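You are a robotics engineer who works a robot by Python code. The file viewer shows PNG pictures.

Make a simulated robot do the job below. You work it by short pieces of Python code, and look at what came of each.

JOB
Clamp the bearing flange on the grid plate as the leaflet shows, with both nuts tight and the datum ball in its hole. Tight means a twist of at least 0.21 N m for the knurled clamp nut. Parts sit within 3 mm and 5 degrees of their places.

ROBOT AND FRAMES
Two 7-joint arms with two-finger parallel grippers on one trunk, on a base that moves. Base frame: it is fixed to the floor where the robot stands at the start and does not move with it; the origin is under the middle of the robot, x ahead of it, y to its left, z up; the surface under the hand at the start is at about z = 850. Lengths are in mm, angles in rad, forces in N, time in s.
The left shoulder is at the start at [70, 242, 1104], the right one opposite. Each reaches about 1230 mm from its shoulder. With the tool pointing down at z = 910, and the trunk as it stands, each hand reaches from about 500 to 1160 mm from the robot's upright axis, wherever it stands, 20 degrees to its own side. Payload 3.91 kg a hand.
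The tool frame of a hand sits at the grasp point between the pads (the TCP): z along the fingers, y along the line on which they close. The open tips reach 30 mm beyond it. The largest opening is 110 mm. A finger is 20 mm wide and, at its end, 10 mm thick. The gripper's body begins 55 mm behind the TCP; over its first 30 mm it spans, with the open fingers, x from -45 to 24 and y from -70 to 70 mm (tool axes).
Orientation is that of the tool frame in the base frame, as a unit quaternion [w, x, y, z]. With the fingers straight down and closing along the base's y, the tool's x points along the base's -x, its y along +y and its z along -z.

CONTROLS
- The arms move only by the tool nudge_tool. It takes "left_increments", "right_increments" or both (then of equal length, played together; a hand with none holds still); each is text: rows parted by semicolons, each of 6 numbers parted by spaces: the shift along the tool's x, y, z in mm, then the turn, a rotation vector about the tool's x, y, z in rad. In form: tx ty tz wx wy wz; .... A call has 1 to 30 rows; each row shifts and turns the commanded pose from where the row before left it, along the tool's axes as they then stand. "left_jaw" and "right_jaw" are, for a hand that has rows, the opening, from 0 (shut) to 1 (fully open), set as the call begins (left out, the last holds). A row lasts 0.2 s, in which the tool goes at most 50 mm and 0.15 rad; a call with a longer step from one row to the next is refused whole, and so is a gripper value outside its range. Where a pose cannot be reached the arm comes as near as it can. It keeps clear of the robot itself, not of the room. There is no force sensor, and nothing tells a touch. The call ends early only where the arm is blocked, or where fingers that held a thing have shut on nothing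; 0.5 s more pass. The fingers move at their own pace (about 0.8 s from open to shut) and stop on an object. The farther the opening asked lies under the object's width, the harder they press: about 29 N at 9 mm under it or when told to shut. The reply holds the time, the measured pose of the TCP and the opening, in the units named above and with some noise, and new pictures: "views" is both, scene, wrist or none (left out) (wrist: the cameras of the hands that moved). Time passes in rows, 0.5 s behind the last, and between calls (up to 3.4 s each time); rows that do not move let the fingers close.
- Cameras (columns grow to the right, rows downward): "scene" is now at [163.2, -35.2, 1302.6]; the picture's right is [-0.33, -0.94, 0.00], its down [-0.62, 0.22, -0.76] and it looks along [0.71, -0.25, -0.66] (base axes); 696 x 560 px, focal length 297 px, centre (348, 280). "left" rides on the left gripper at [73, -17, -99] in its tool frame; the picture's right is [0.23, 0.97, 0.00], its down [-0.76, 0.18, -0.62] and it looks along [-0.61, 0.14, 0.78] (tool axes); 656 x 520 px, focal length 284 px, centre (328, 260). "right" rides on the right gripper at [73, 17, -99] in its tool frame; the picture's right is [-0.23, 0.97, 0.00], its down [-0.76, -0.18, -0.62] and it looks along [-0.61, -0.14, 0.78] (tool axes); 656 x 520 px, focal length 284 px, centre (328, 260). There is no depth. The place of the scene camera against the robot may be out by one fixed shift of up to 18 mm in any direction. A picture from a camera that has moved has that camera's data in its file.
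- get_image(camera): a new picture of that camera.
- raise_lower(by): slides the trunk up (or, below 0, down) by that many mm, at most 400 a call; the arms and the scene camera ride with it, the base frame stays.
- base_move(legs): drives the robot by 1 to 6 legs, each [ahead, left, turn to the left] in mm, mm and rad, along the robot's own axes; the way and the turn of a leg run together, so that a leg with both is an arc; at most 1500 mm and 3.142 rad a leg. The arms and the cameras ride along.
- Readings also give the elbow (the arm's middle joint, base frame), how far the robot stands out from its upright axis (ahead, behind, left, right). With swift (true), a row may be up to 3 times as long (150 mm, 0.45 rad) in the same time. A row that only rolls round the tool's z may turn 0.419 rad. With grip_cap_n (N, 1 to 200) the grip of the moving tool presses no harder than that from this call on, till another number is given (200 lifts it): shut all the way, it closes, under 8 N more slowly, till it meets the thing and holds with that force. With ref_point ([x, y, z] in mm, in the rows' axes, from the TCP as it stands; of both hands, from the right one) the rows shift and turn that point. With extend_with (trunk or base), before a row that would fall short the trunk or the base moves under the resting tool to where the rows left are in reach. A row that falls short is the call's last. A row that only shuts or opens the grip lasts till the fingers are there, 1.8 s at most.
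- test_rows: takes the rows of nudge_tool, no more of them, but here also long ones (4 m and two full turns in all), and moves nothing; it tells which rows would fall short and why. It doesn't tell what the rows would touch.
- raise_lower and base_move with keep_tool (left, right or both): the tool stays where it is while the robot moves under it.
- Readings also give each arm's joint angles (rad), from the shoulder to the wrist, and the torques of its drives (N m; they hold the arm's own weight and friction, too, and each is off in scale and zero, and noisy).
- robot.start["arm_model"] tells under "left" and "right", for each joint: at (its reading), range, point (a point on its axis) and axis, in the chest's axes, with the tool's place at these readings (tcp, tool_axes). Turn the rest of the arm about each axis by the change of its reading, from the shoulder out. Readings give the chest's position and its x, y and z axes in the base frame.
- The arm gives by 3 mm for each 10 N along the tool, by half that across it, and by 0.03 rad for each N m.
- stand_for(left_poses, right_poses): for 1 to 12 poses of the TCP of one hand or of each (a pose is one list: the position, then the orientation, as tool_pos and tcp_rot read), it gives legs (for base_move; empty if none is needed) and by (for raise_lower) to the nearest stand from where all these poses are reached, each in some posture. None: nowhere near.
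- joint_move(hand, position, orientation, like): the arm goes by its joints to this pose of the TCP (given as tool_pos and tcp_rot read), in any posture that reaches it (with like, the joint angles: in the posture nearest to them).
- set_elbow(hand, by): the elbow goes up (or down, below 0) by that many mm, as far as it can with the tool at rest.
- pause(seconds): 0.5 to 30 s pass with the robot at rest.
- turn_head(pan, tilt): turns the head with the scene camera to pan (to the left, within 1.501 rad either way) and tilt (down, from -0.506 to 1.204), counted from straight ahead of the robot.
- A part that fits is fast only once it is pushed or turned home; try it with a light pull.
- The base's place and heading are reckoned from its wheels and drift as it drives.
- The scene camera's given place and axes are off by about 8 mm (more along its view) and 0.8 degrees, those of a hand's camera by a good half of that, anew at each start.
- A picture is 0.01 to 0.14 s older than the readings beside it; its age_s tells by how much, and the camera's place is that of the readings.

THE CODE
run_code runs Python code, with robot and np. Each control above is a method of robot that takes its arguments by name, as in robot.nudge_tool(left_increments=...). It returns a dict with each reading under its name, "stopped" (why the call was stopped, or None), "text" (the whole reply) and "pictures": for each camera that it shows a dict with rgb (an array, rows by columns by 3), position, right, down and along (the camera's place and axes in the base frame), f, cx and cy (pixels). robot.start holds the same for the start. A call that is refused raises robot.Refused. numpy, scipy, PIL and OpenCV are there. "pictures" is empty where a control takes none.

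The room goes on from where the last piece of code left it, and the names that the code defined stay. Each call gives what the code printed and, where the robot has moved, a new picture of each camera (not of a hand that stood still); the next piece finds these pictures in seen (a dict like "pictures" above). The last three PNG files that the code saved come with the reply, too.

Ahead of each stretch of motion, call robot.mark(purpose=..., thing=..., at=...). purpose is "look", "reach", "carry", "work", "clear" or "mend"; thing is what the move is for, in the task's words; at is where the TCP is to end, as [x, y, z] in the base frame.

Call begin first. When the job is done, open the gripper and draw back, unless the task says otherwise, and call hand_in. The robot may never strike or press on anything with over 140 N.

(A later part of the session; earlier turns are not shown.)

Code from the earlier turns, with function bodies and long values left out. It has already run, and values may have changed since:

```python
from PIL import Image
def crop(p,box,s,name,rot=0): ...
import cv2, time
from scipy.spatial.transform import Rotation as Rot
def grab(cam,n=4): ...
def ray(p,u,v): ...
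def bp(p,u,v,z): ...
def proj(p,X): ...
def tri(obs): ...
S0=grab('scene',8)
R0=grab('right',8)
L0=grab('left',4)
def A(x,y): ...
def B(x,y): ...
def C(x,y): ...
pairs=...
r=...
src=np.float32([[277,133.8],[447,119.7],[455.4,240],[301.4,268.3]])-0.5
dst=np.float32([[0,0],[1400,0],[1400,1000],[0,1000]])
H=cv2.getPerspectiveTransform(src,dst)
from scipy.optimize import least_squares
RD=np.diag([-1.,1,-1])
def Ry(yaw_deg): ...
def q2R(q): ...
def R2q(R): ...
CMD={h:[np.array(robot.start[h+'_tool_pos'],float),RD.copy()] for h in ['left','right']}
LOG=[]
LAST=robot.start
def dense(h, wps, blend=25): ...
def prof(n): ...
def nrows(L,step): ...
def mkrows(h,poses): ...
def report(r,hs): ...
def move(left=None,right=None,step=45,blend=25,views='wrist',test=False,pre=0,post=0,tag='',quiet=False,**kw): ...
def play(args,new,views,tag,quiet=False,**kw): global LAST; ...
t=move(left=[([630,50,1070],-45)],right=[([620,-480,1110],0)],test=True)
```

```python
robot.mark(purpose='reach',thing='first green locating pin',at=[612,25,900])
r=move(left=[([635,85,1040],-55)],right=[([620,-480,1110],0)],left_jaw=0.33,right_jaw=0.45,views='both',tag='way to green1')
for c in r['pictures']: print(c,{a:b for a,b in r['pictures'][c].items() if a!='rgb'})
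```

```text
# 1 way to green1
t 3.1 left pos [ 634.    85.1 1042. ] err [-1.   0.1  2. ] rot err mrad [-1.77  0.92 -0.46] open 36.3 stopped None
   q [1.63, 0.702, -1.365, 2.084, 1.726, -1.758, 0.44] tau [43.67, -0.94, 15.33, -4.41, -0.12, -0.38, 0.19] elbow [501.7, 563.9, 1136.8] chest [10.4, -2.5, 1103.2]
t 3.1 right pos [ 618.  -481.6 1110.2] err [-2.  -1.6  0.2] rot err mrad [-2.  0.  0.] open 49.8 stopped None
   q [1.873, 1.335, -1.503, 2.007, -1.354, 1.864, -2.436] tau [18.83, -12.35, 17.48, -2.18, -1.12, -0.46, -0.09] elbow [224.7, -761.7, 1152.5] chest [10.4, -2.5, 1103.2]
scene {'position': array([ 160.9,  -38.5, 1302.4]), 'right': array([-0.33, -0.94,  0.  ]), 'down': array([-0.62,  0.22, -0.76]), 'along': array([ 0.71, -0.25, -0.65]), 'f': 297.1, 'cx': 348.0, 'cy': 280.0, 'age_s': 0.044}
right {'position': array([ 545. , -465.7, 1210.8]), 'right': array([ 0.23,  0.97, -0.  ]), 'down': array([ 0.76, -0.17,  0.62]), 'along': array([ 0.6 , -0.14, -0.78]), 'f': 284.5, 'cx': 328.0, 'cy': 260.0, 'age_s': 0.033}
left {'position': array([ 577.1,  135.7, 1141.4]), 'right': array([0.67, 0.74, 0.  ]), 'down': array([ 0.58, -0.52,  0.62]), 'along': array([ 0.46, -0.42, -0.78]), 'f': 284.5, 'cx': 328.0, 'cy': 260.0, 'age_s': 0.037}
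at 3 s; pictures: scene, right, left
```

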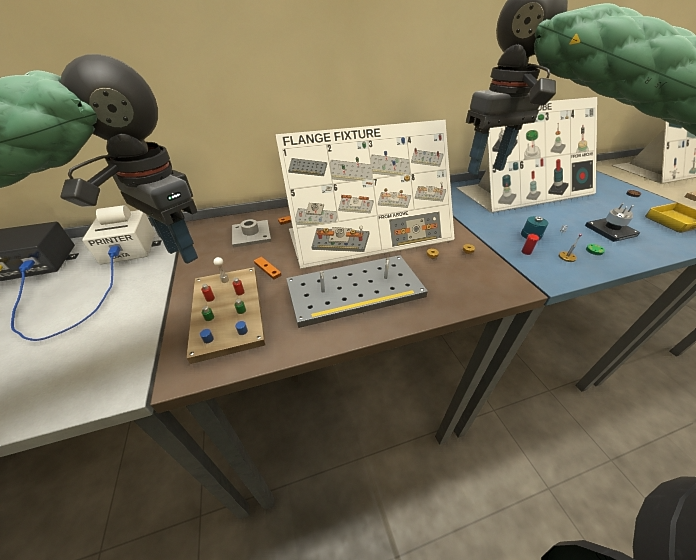

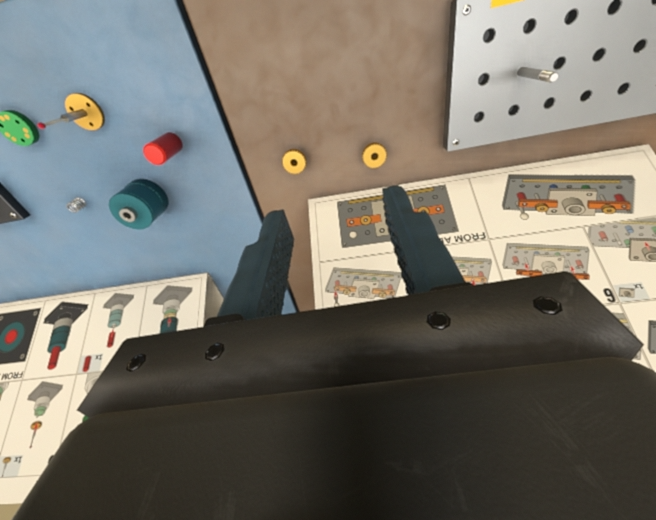

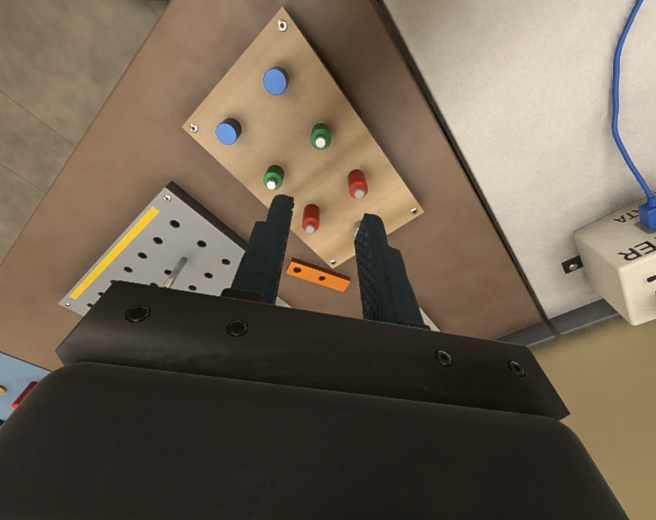

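```python
np.set_printoptions(precision=4,suppress=True,linewidth=170)
print(r['text'])
def camR(p): return np.stack([p['right'],p['down'],p['along']],1)
for rr in [robot.start,r]:
  for h in ['left','right']:
    p=rr['pictures'][h];R=q2R(rr[h+'_tcp_rot'])
    print(h,R.T@(p['position']-rr[h+'_tool_pos']),(R.T@camR(p)).T.ravel())
for c in ['left','right','scene']:
    p=r['pictures'][c];print(c,'r   ',p['position'],p['right'],p['along'])
    p=seen[c];print(c,'seen',p['position'],p['right'],p['along'],np.abs(p['rgb'].astype(int)-r['pictures'][c]['rgb']).mean())
    for i in range(2):
        q=robot.get_image(camera=c)['pictures'][c];print(c,'get ',q['position'],q['right'],q['along'],np.abs(p['rgb'].astype(int)-q['rgb']).mean())
```

```text
t: 3.1
left_tool_pos: [634.0, 85.1, 1042.0]
left_tcp_rot: [0.0, 0.462, 0.887, -0.001]
left_opening: 36.3
left_joint angles: [1.63, 0.702, -1.365, 2.084, 1.726, -1.758, 0.44]
left_joint torques: [43.67, -0.94, 15.33, -4.41, -0.12, -0.38, 0.19]
left_elbow: [501.7, 563.9, 1136.8]
right_tool_pos: [618.0, -481.6, 1110.2]
right_tcp_rot: [0.0, 0.0, 1.0, -0.001]
right_opening: 49.8
right_joint angles: [1.873, 1.335, -1.503, 2.007, -1.354, 1.864, -2.436]
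right_joint torques: [18.83, -12.35, 17.48, -2.18, -1.12, -0.46, -0.09]
right_elbow: [224.7, -761.7, 1152.5]
left joints allow a turn about the tool's z of: [3.316, -2.618]
right joints allow a turn about the tool's z of: [5.411, -0.524]
trunk travel left (down, up): [-549.0, 391.0]
robot x, y, heading: [0.2, 5.8, 0.003]
stands out: [693.0, 270.0, 647.0, 847.0]
chest position: [10.4, -2.5, 1103.2]
chest axes: [[1.0, -0.0001, -0.0081], [0.0001, 1.0, 0.0022], [0.0081, -0.0022, 1.0]]
head pan, tilt: [-0.34, 0.705]
left [ 73.099  -17.299  -99.4196] [ 0.2274  0.9738 -0.0011 -0.7618  0.1772 -0.6232 -0.6067  0.1425  0.7821]
right [ 75.1  17.5 -99.2] [-0.2263  0.974   0.002  -0.762  -0.1758 -0.6232 -0.6068 -0.1427  0.782 ]
left [ 73.9857 -17.7969 -99.437 ] [ 0.2263  0.974  -0.0021 -0.7628  0.176  -0.6221 -0.6057  0.1424  0.7829]
right [  73.       15.6988 -100.6316] [-0.226   0.9741  0.0024 -0.764  -0.1758 -0.6207 -0.6044 -0.1421  0.784 ]
left r    [ 577.1  135.7 1141.4] [0.6684 0.7438 0.0002] [ 0.4632 -0.4161 -0.7826]
left seen [ 577.1  135.7 1141.4] [0.6684 0.7438 0.0002] [ 0.4632 -0.4161 -0.7826] 6.0382221310193875
left get  [ 577.1  135.7 1141.4] [0.6684 0.7438 0.0002] [ 0.4632 -0.4161 -0.7826] 7.741125312695434
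left get  [ 577.1  135.7 1141.4] [0.6684 0.7438 0.0002] [ 0.4632 -0.4161 -0.7826] 10.318011257035648
right r    [ 545.  -465.7 1210.8] [ 0.226   0.9741 -0.0043] [ 0.6044 -0.1437 -0.7837]
right seen [ 545.  -465.7 1210.8] [ 0.226   0.9741 -0.0043] [ 0.6044 -0.1437 -0.7837] 8.094598186366479
right get  [ 545.  -465.7 1210.8] [ 0.226   0.9741 -0.0043] [ 0.6044 -0.1437 -0.7837] 1.3482596544715446
right get  [ 545.  -465.7 1210.8] [ 0.226   0.9741 -0.0043] [ 0.6044 -0.1437 -0.7837] 8.287954385553471
scene r    [ 160.9  -38.5 1302.4] [-0.3342 -0.9425  0.0007] [ 0.7122 -0.2531 -0.6547]
scene seen [ 160.9  -38.5 1302.4] [-0.3342 -0.9425  0.0007] [ 0.7122 -0.2531 -0.6547] 0.8092313218390804
scene get  [ 160.9  -38.5 1302.4] [-0.3342 -0.9425  0.0007] [ 0.7122 -0.2531 -0.6547] 0.8098120210727969
scene get  [ 160.9  -38.5 1302.4] [-0.3342 -0.9425  0.0007] [ 0.7122 -0.2531 -0.6547] 0.8089969896004379
at 3 s; pictures: none, as the robot has not moved
```

```python
for i in range(3):
    rr=robot.pause(seconds=0.5)
    print(rr['t'],rr['left_tool_pos'],rr['left_tcp_rot'],rr['left_joint angles'],rr['left_joint torques'],rr['chest position'],rr['chest axes'][2],rr['right_tool_pos'],rr['left_elbow'],rr['left_opening'])
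    for c in ['left','right']:
        q=robot.get_image(camera=c)['pictures'][c];print('   ',c,q['position'],q['right'],q['along'])
```

```text
3.6 [634.2, 85.0, 1041.9] [0.0, 0.462, 0.887, -0.001] [1.63, 0.702, -1.365, 2.084, 1.726, -1.758, 0.44] [43.51, -0.72, 15.74, -2.71, -0.2, -0.09, 0.07] [10.5, -2.7, 1103.2] [0.0082, -0.0023, 1.0] [618.1, -481.8, 1110.1] [501.7, 563.9, 1136.8] 36.3
    left [ 577.3  135.6 1141.3] [0.6684 0.7438 0.0001] [ 0.4629 -0.4159 -0.7829]
    right [ 545.2 -465.9 1210.7] [ 0.2261  0.9741 -0.004 ] [ 0.6042 -0.1435 -0.7839]
4.1 [634.2, 85.0, 1041.9] [0.0, 0.462, 0.887, -0.001] [1.63, 0.702, -1.365, 2.084, 1.726, -1.758, 0.44] [43.39, -1.77, 16.25, -3.6, -0.15, -0.16, 0.13] [10.5, -2.6, 1103.2] [0.0082, -0.0023, 1.0] [618.1, -481.8, 1110.1] [501.7, 563.9, 1136.8] 36.3
    left [ 577.3  135.6 1141.3] [ 0.6684  0.7438 -0.    ] [ 0.4628 -0.4159 -0.7829]
    right [ 545.2 -465.9 1210.7] [ 0.2261  0.9741 -0.004 ] [ 0.6042 -0.1435 -0.7839]
4.6 [634.2, 85.0, 1041.9] [0.0, 0.462, 0.887, -0.001] [1.63, 0.702, -1.365, 2.084, 1.726, -1.758, 0.44] [42.11, -1.27, 15.86, -3.72, -0.22, -0.16, 0.13] [10.5, -2.6, 1103.2] [0.0082, -0.0023, 1.0] [618.1, -481.8, 1110.1] [501.7, 563.9, 1136.8] 36.3
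    left [ 577.3  135.6 1141.3] [ 0.6684  0.7438 -0.    ] [ 0.4628 -0.4159 -0.7829]
    right [ 545.2 -465.9 1210.7] [ 0.2261  0.9741 -0.004 ] [ 0.6042 -0.1435 -0.7838]
at 5 s; pictures: scene
```

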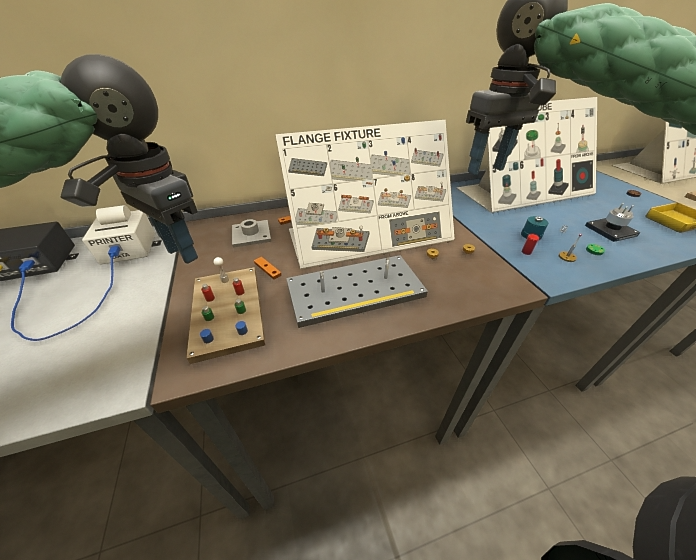

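```python
np.set_printoptions(precision=2,suppress=True,linewidth=170)
L1=grab('left',4);R1=grab('right',4);S1=grab('scene',4)
crop(L1,(170,0,440,300),5,'a.png')
crop(L1,(50,170,260,330),7,'b.png')
crop(R1,(430,0,656,170),6,'c.png')
```

```text
at 5 s; pictures: a.png, b.png, c.png
```

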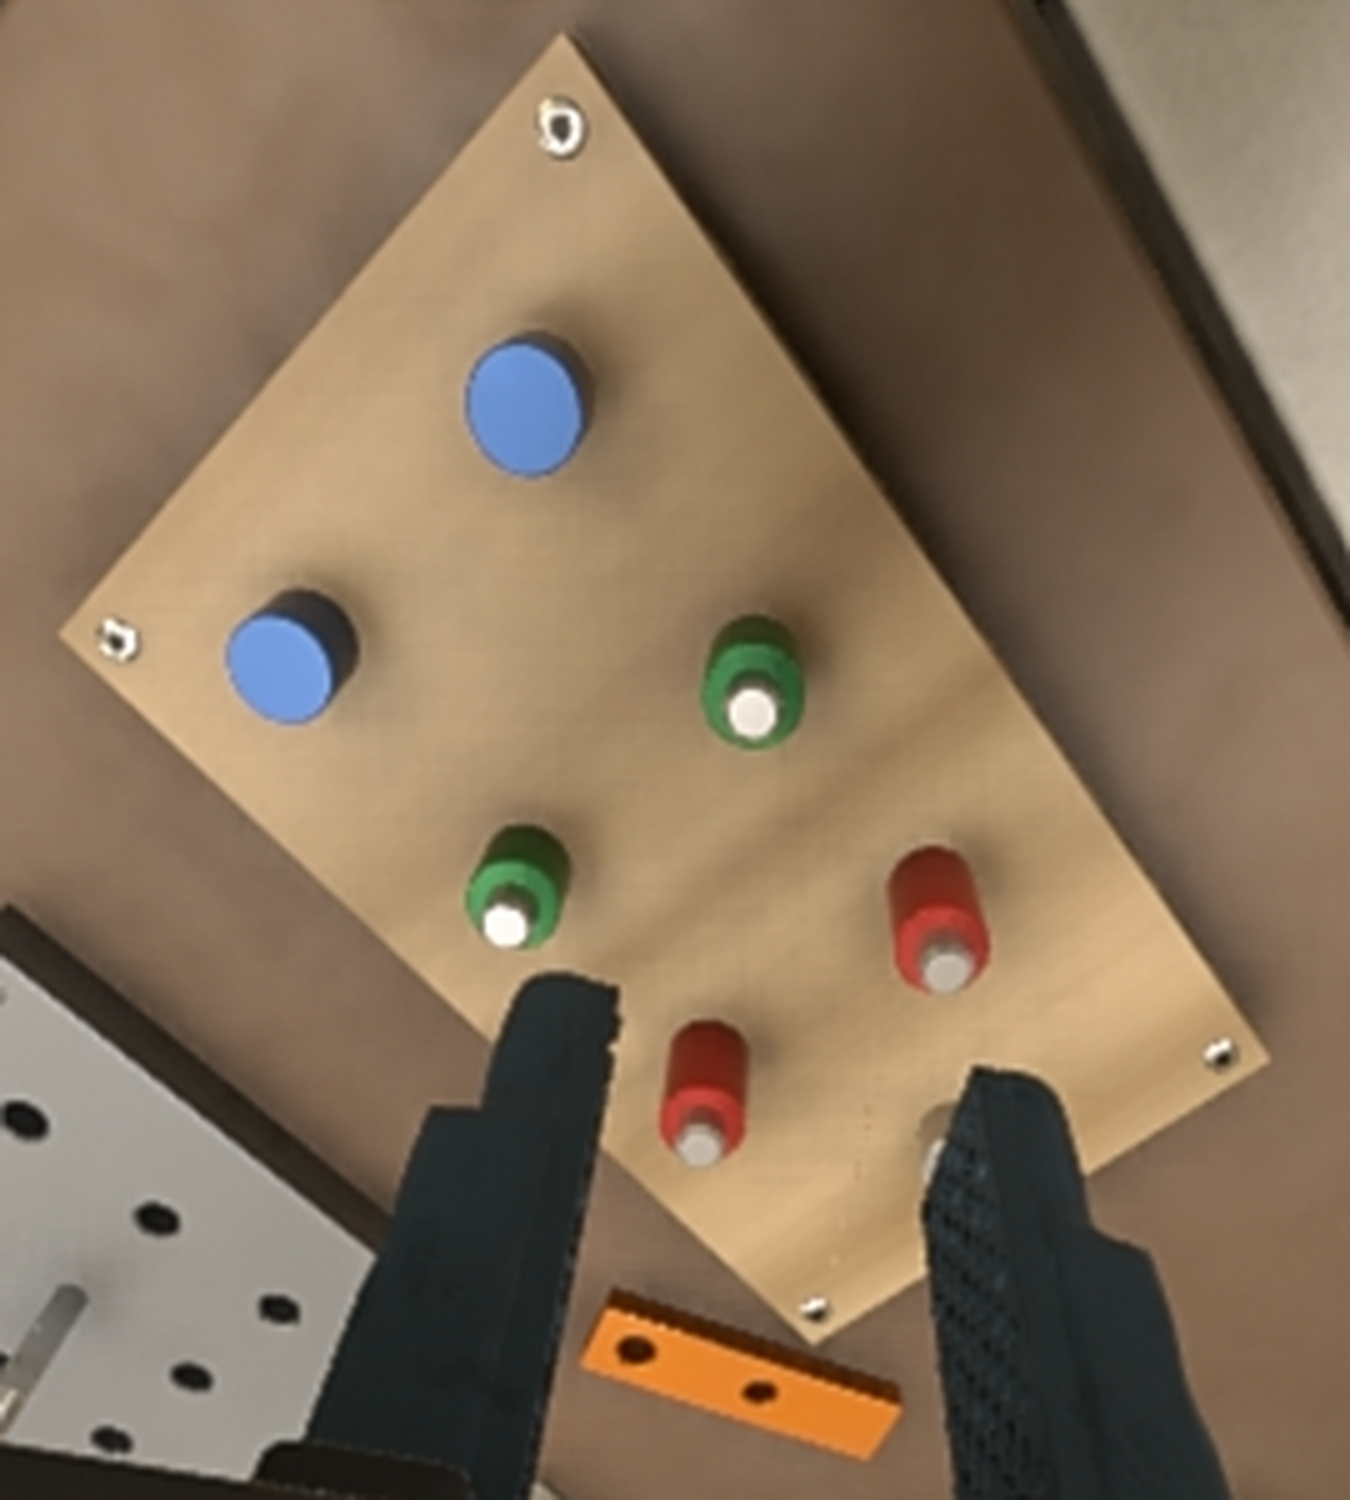

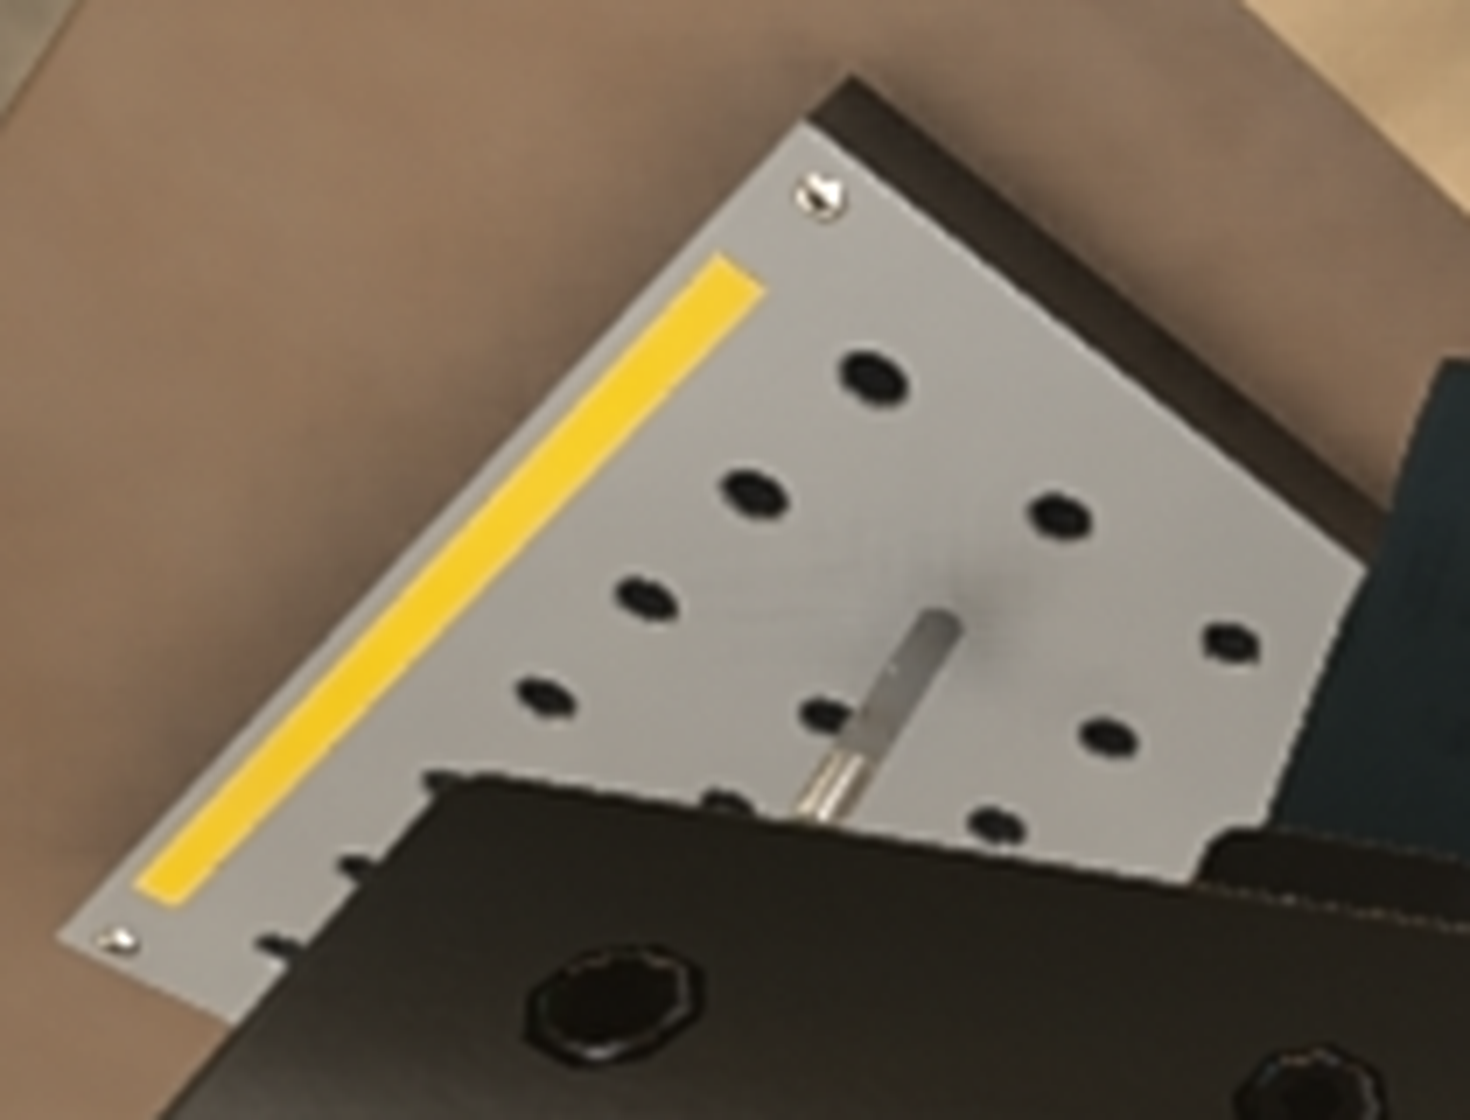

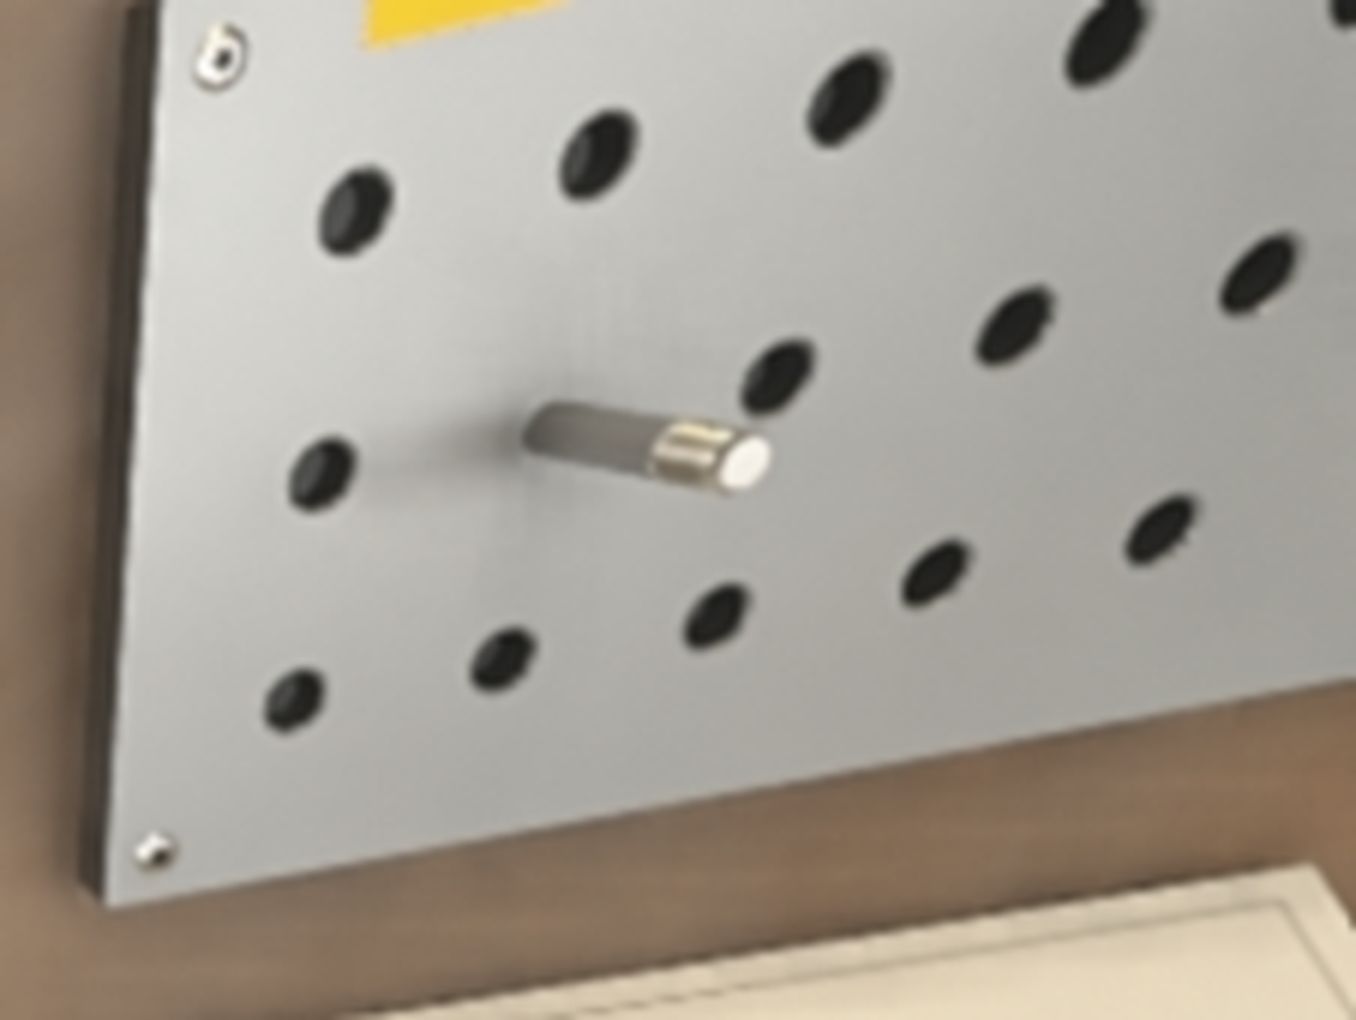

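```python
from scipy.ndimage import map_coordinates, gaussian_filter1d
IM={}   # name -> (cam, picture)
OBS={}  # (img, point) -> (u,v,sigma)
MOUNT={c:np.zeros(6) for c in ['left','right','scene']}
PERT={}
PT={}
PLATE=np.array([615.,-216.,866.,-0.035,36.0])  # centre x,y, top z, yaw, pitch
def hole(i,j,pl=None):  # i: 0 near..2 far ; j: 1 left..7 right
    pl=PLATE if pl is None else pl
    a,b=(i-1)*pl[4],(4-j)*pl[4];c,s=np.cos(pl[3]),np.sin(pl[3])
    return np.array([pl[0]+c*a-s*b,pl[1]+s*a+c*b,pl[2]])
def orth(R):
    U,_,V=np.linalg.svd(R);return U@V
def corr(p,m,e=None):
    R=orth(camR(p));t=p['position']+R@m[:3];R=R@Rot.from_rotvec(m[3:]).as_matrix()
    if e is not None: t=t+e[:3];R=Rot.from_rotvec(e[3:]).as_matrix()@R
    q=dict(p);q.update(position=t,right=R[:,0],down=R[:,1],along=R[:,2]);return q
def cam(n,pert=True): return corr(IM[n][1],MOUNT[IM[n][0]],PERT.get(n) if pert else None)
def samp(rgb,uv,order=1):
    sh=uv.shape[:-1];uv=uv.reshape(-1,2)
    return np.stack([map_coordinates(rgb[...,k].astype(float),[uv[:,1]-0.5,uv[:,0]-0.5],order=order,mode='nearest') for k in range(3)],-1).reshape(*sh,3)
LUM=np.array([.3,.59,.11])
def fitcirc(p,X,r,w=LUM,sign=1,band=1.8,angs=None,fixr=False,iters=3):
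    # sign=+1: channel rises outward
    X=np.array(X,float);angs=np.linspace(0,2*np.pi,48,endpoint=False) if angs is None else np.asarray(angs)
    D=np.stack([np.cos(angs),np.sin(angs),0*angs],1)
    for it in range(iters):
        rs=np.arange(r-band,r+band,0.05)
        v=samp(p['rgb'],proj(p,X+D[:,None]*rs[None,:,None]),3)@w
        g=sign*gaussian_filter1d(v,4,axis=1,order=1,mode='nearest');k=g.argmax(1)
        E=X[:2]+D[:,:2]*rs[k][:,None]
        f=lambda x:np.linalg.norm(E-x[:2],axis=1)-(r if fixr else x[2])
        s=least_squares(f,np.r_[X[:2],r],loss='cauchy',f_scale=0.2)
        X[:2]=s.x[:2];r=r if fixr else s.x[2]
    return X,r,np.median(np.abs(f(s.x)))*1.5,np.mean(np.abs(f(s.x))<0.6)
def addobs(n,k,uv,s=0.3): OBS[(n,k)]=(uv[0],uv[1],s)
def addcirc(n,k,X,r,s=0.2,**kw):
    p=cam(n);X2,r2,e,inl=fitcirc(p,X,r,**kw);addobs(n,k,proj(p,X2),s);print(' ',n,k,X2,'r %.2f e %.2f in %.2f'%(r2,e,inl));return X2
def addholes(n,hs,s=0.15,verbose=False):
    p=cam(n);out=[]
    for i,j in hs:
        X=hole(i,j)
        g=np.arange(-13,13.01,0.5);G=X+np.stack([*np.meshgrid(g,g),np.zeros((len(g),len(g)))],-1)
        v=cv2.GaussianBlur(samp(p['rgb'],proj(p,G))@LUM,(0,0),5);a=np.unravel_index(v.argmin(),v.shape)
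        X2,r2,e,inl=fitcirc(p,G[a],5.0,band=2.5)
        if inl>0.8 and 4<r2<6.5: addobs(n,('h',i,j),proj(p,X2),s);out.append(r2)
        else: print('  bad hole',n,i,j,r2,e,inl)
        if verbose: print(n,i,j,X2-X,r2,e,inl)
    print(n,'holes',len(out),'r',np.mean(out))
EXTRA=[]  # extra residual functions of (MOUNT)
def BA(sp=0.4,sr=0.0006,verbose=True):
    global PLATE
    names=sorted({k for n,k in OBS if not isinstance(k,tuple)});ims=sorted({n for n,k in OBS})
    for k in names:
        if k not in PT:
            o=[(cam(n),*OBS[(n,kk)][:2]) for n,kk in OBS if kk==k]
            PT[k]=tri(o)[0] if len(o)>1 else bp(*o[0],870)
    cams=['left','right','scene']
    x0=np.r_[np.concatenate([MOUNT[c] for c in cams]),PLATE,np.concatenate([PT[k] for k in names]),np.concatenate([PERT.get(n,np.zeros(6)) for n in ims])]
    P0=np.concatenate([PT[k] for k in names])
    by={n:[(k,np.array(v)) for (m,k),v in OBS.items() if m==n] for n in ims}
    def un(x):
        M={c:x[6*i:6*i+6] for i,c in enumerate(cams)};pl=x[18:23];o=23
        P={k:x[o+3*i:o+3*i+3] for i,k in enumerate(names)};o+=3*len(names)
        return M,pl,P,{n:x[o+6*i:o+6*i+6] for i,n in enumerate(ims)}
    def imres(n,M,pl,P,E):
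        p=corr(IM[n][1],M[IM[n][0]],E[n]);X=np.array([hole(k[1],k[2],pl) if isinstance(k,tuple) else P[k] for k,v in by[n]]);V=np.array([v for k,v in by[n]])
        return proj(p,X)-V[:,:2],V[:,2:]
    def f(x):
        M,pl,P,E=un(x);res=[]
        for n in ims:
            d,s=imres(n,M,pl,P,E);res.append((d/s).ravel());res.append(E[n]/np.r_[[sp]*3,[sr]*3])
        for c in cams: res.append(M[c]/(np.r_[[12]*3,[0.012]*3] if c=='scene' else np.r_[[3.5]*3,[0.006]*3]))
        res.append((x[23:23+len(P0)]-P0)/100)
        for g in EXTRA: res.append(np.ravel(g(M,pl,P)))
        return np.concatenate(res)
    s=least_squares(f,x0,loss='soft_l1',f_scale=2,x_scale='jac',max_nfev=25)
    M,pl,P,E=un(s.x);MOUNT.update(M);PLATE=pl.copy();PT.update(P);PERT.update(E)
    sd=un(np.sqrt(np.diag(np.linalg.inv(s.jac.T@s.jac))))
    if verbose:
        for c in cams: print(c,M[c]*[1,1,1,1e3,1e3,1e3],'+-',sd[0][c]*[1,1,1,1e3,1e3,1e3])
        print('plate',pl*[1,1,1,57.3,1],'+-',sd[1]*[1,1,1,57.3,1])
        if verbose>1 or verbose is True:
            for k in names: print('  ',k,P[k],'+-',sd[2][k])
        for n in ims:
            d,_=imres(n,M,pl,P,E);a=np.linalg.norm(d,axis=1);print(n,len(a),'rms %.2f max %.2f'%(np.sqrt((a**2).mean()),a.max()),by[n][a.argmax()][0],E[n]*[1,1,1,1e3,1e3,1e3])
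IM.update(S0=('scene',S0),R0=('right',R0),L0=('left',L0),S1=('scene',S1),R1=('right',R1),L1=('left',L1))
ALLH=[(i,j) for i in range(3) for j in range(1,8) if (i,j) not in [(1,2),(1,6)]]
addholes('S0',[h for h in ALLH if h!=(2,2)],0.2)
addholes('R0',[(2,7),(2,6),(2,5),(2,4)],0.25)
addholes('R1',[(0,7),(0,6),(0,5),(1,7),(1,5),(1,4),(1,3),(2,7),(2,6),(2,5),(2,4),(2,3)])
addholes('L1',[(0,1),(0,2),(0,3),(0,4),(1,1),(2,1),(2,2)])
D1=lambda x,y:(170+x/5,y/5)
for k,a,b in [('blueL',A(297,1068),D1(524,408)),('blueR',A(578,1000),D1(280,668)),('gL',A(290,861),D1(752,712)),('gR',A(555,805),D1(506,926)),('rL',A(289,686),D1(946,968)),('rR',A(538,634),D1(699,1143)),
  ('tNL',A(142,1266),D1(563,30)),('tNR',A(763,1114),D1(58,634)),('tFL',A(208,627),D1(1272,1061)),('tFR',A(684,537),D1(815,1345)),('s1a',A(842,577),D1(636,1349)),('s1b',A(775,521),D1(759,1391))]:
    addobs('S0',k,a,0.4);addobs('L1',k,b,0.3)
addobs('R0','s1a',C(1211,112),0.4);addobs('R0','s1b',C(1231,177),0.4);addobs('R0','tFR',C(1295,146),0.7)
addobs('S0','ball',A(396,492),.3);addobs('R0','ball',C(1548,35),0.7)
t0=time.time();BA();print(time.time()-t0)
```

```text
bad hole S0 2 3 4.709832927904573 0.2314577583266273 0.7291666666666666
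S0 holes 17 r 4.906649298926847
  bad hole R0 2 4 4.560383228640478 0.795769063257346 0.5208333333333334
R0 holes 3 r 5.597650765689784
R1 holes 12 r 5.086394929133822
L1 holes 7 r 4.894186135728021
left [ 2.27 -1.95 -2.33  0.18  2.39 -5.72] +- [2.85 2.7  2.66 3.17 2.73 2.4 ]
right [-4.1   0.62  0.64  3.07 -3.48 -2.47] +- [3.01 2.64 2.62 2.75 2.3  2.15]
scene [-4.07 -0.57  8.5  -3.23  1.69  6.65] +- [3.48 3.43 2.92 3.66 3.46 2.18]
plate [ 619.28 -215.05  861.53   -2.15   36.16] +- [2.65 2.82 2.72 0.14 0.11]
   ball [729.29  52.05 915.76] +- [2.82 2.95 2.82]
   blueL [570.44  88.17 879.26] +- [2.69 2.87 2.9 ]
   blueR [568.16  27.77 880.41] +- [2.67 2.85 2.85]
   gL [626.04  86.2  890.08] +- [2.71 2.88 2.95]
   gR [623.8   25.88 890.39] +- [2.68 2.87 2.88]
   rL [681.85  83.91 897.73] +- [2.8  2.9  3.03]
   rR [678.39  24.   899.28] +- [2.74 2.89 2.92]
   s1a [733.14 -55.28 853.1 ] +- [2.75 2.86 2.83]
   s1b [765.92 -40.62 853.49] +- [2.79 2.88 2.84]
   tFL [763.73 116.14 860.5 ] +- [3.24 2.97 3.53]
   tFR [757.86 -13.85 861.74] +- [2.81 2.89 2.85]
   tNL [542.   124.67 861.53] +- [2.73 2.9  2.92]
   tNR [536.97  -5.86 861.7 ] +- [2.67 2.85 2.86]
L1 19 rms 0.10 max 0.17 ('h', 0, 1) [-0.01  0.05  0.01 -0.01  0.01  0.06]
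R0 7 rms 0.23 max 0.53 tFR [-0.01 -0.18  0.12 -0.13  0.   -0.06]
R1 12 rms 0.15 max 0.28 ('h', 0, 6) [ 0.01  0.13 -0.13  0.09  0.03  0.06]
S0 30 rms 0.15 max 0.35 tNR [ 0.01  0.   -0.01  0.01  0.   -0.01]
0.4392988681793213
at 5 s; pictures: none, as the robot has not moved
```

```python
r=move(left=[([625,26,940],-90)],tag='above green1',views=None)
L2=grab('left',4);IM['L2']=('left',L2)
def show(n,box,s,name,pts=(),circs=(),lines=()):
    p=cam(n) if isinstance(n,str) else n
    im=np.array(Image.fromarray(p['rgb']).crop(box).resize((int((box[2]-box[0])*s),int((box[3]-box[1])*s)),Image.LANCZOS))
    T=lambda X:np.round(((proj(p,X)-box[:2])*s-0.5)*16).astype(int)
    for X in pts: cv2.circle(im,tuple(int(a) for a in T(X)),40,(255,0,255),-1,cv2.LINE_AA,4)
    a=np.linspace(0,2*np.pi,60)
    for X,rad in circs: cv2.polylines(im,[T(np.array(X)+rad*np.stack([np.cos(a),np.sin(a),0*a],1)).astype(np.int32)],True,(0,255,255),1,cv2.LINE_AA,4)
    for l in lines: cv2.polylines(im,[T(np.array(l,float)).astype(np.int32)],False,(255,255,0),1,cv2.LINE_AA,4)
    Image.fromarray(im).save(name)
show('L2',(0,0,656,330),2.4,'a.png',pts=list(PT.values())+[hole(*h) for h in ALLH])
g=(255*(L2['rgb']/255.)**0.55).astype(np.uint8);crop(g,(230,130,430,310),7,'b.png')
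```

```text
# 2 above green1
t 6.9 left pos [623.3  26.6 941.9] err [-1.7  0.6  1.9] rot err mrad [2.83 2.83 0.  ] open 36.3 stopped None
   q [1.517, 0.606, -1.442, 2.093, 1.576, -1.679, -0.087] tau [43.84, 0.11, 15.54, -0.49, -0.23, -0.12, 0.0] elbow [535.9, 518.0, 1084.2] chest [7.9, -2.8, 1103.2]
at 7 s; pictures: scene, left, a.png, b.png
```

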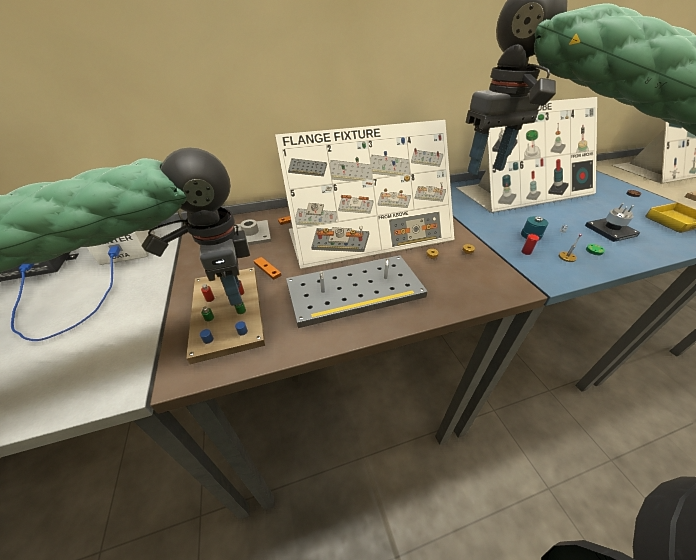

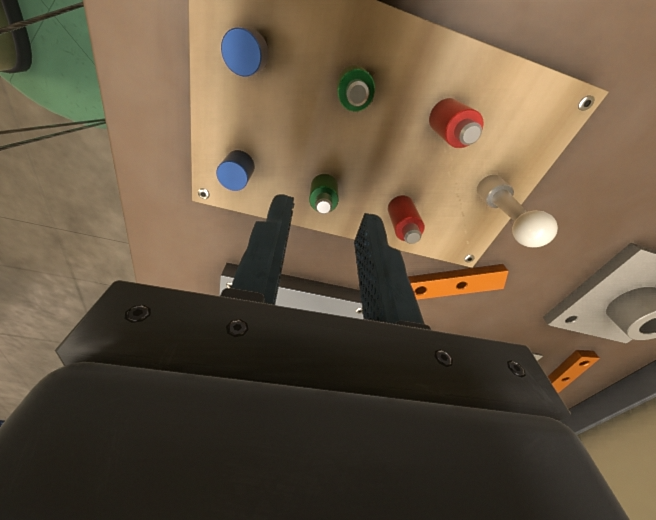

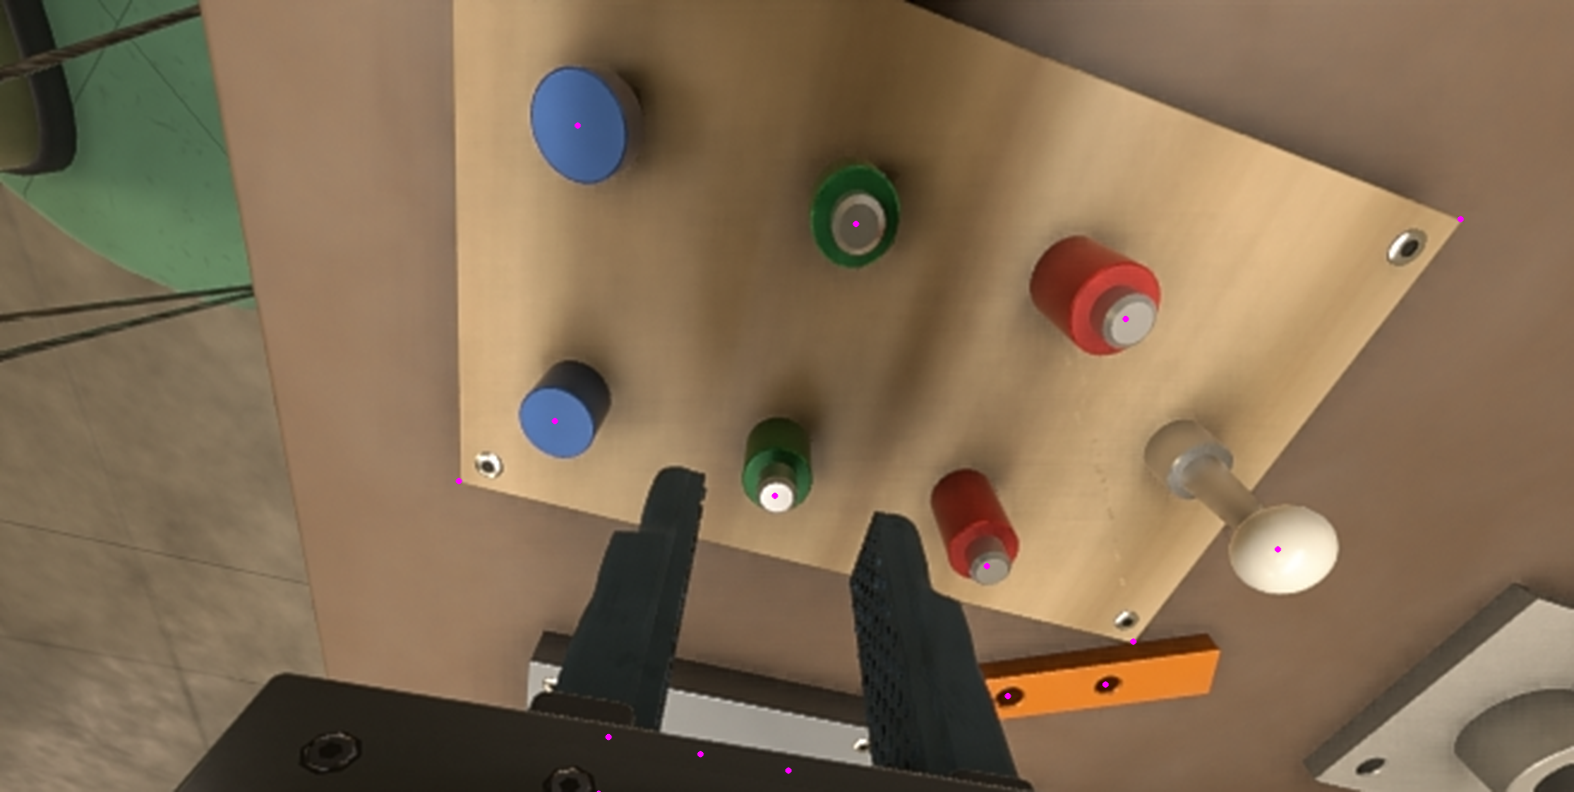

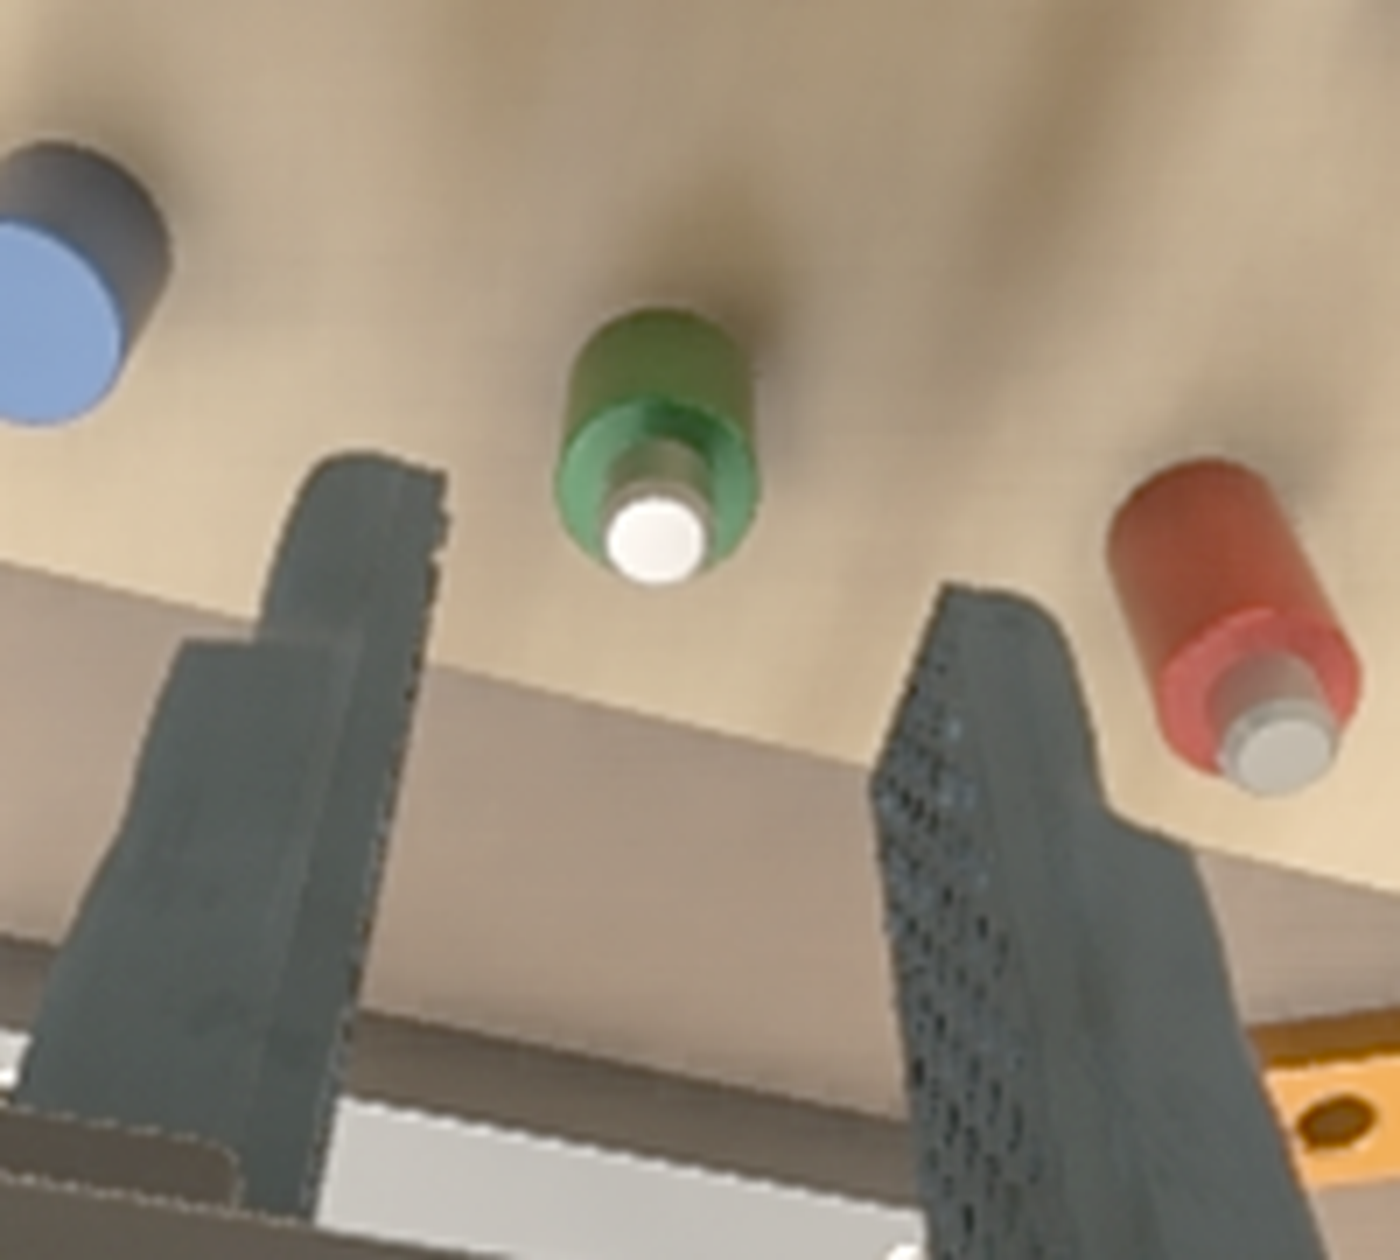

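```python
def gam(p,g=0.55): return (255*(p['rgb']/255.)**g).astype(np.uint8)
def tiles(lst,name,s=10):
    ims=[np.array(Image.fromarray(a).crop(b).resize(((b[2]-b[0])*s,(b[3]-b[1])*s),Image.LANCZOS)) for a,b in lst]
    Image.fromarray(np.hstack(ims)).save(name)
tiles([(gam(L0),(170,160,240,240)),(gam(L0),(400,210,470,290))],'a.png')
tiles([(gam(R0),(195,205,265,285)),(gam(R0),(425,155,495,235))],'b.png')
tiles([(gam(R1),(240,195,310,275)),(gam(R1),(365,170,435,250))],'c.png')
```

```text
at 7 s; pictures: a.png, b.png, c.png
```

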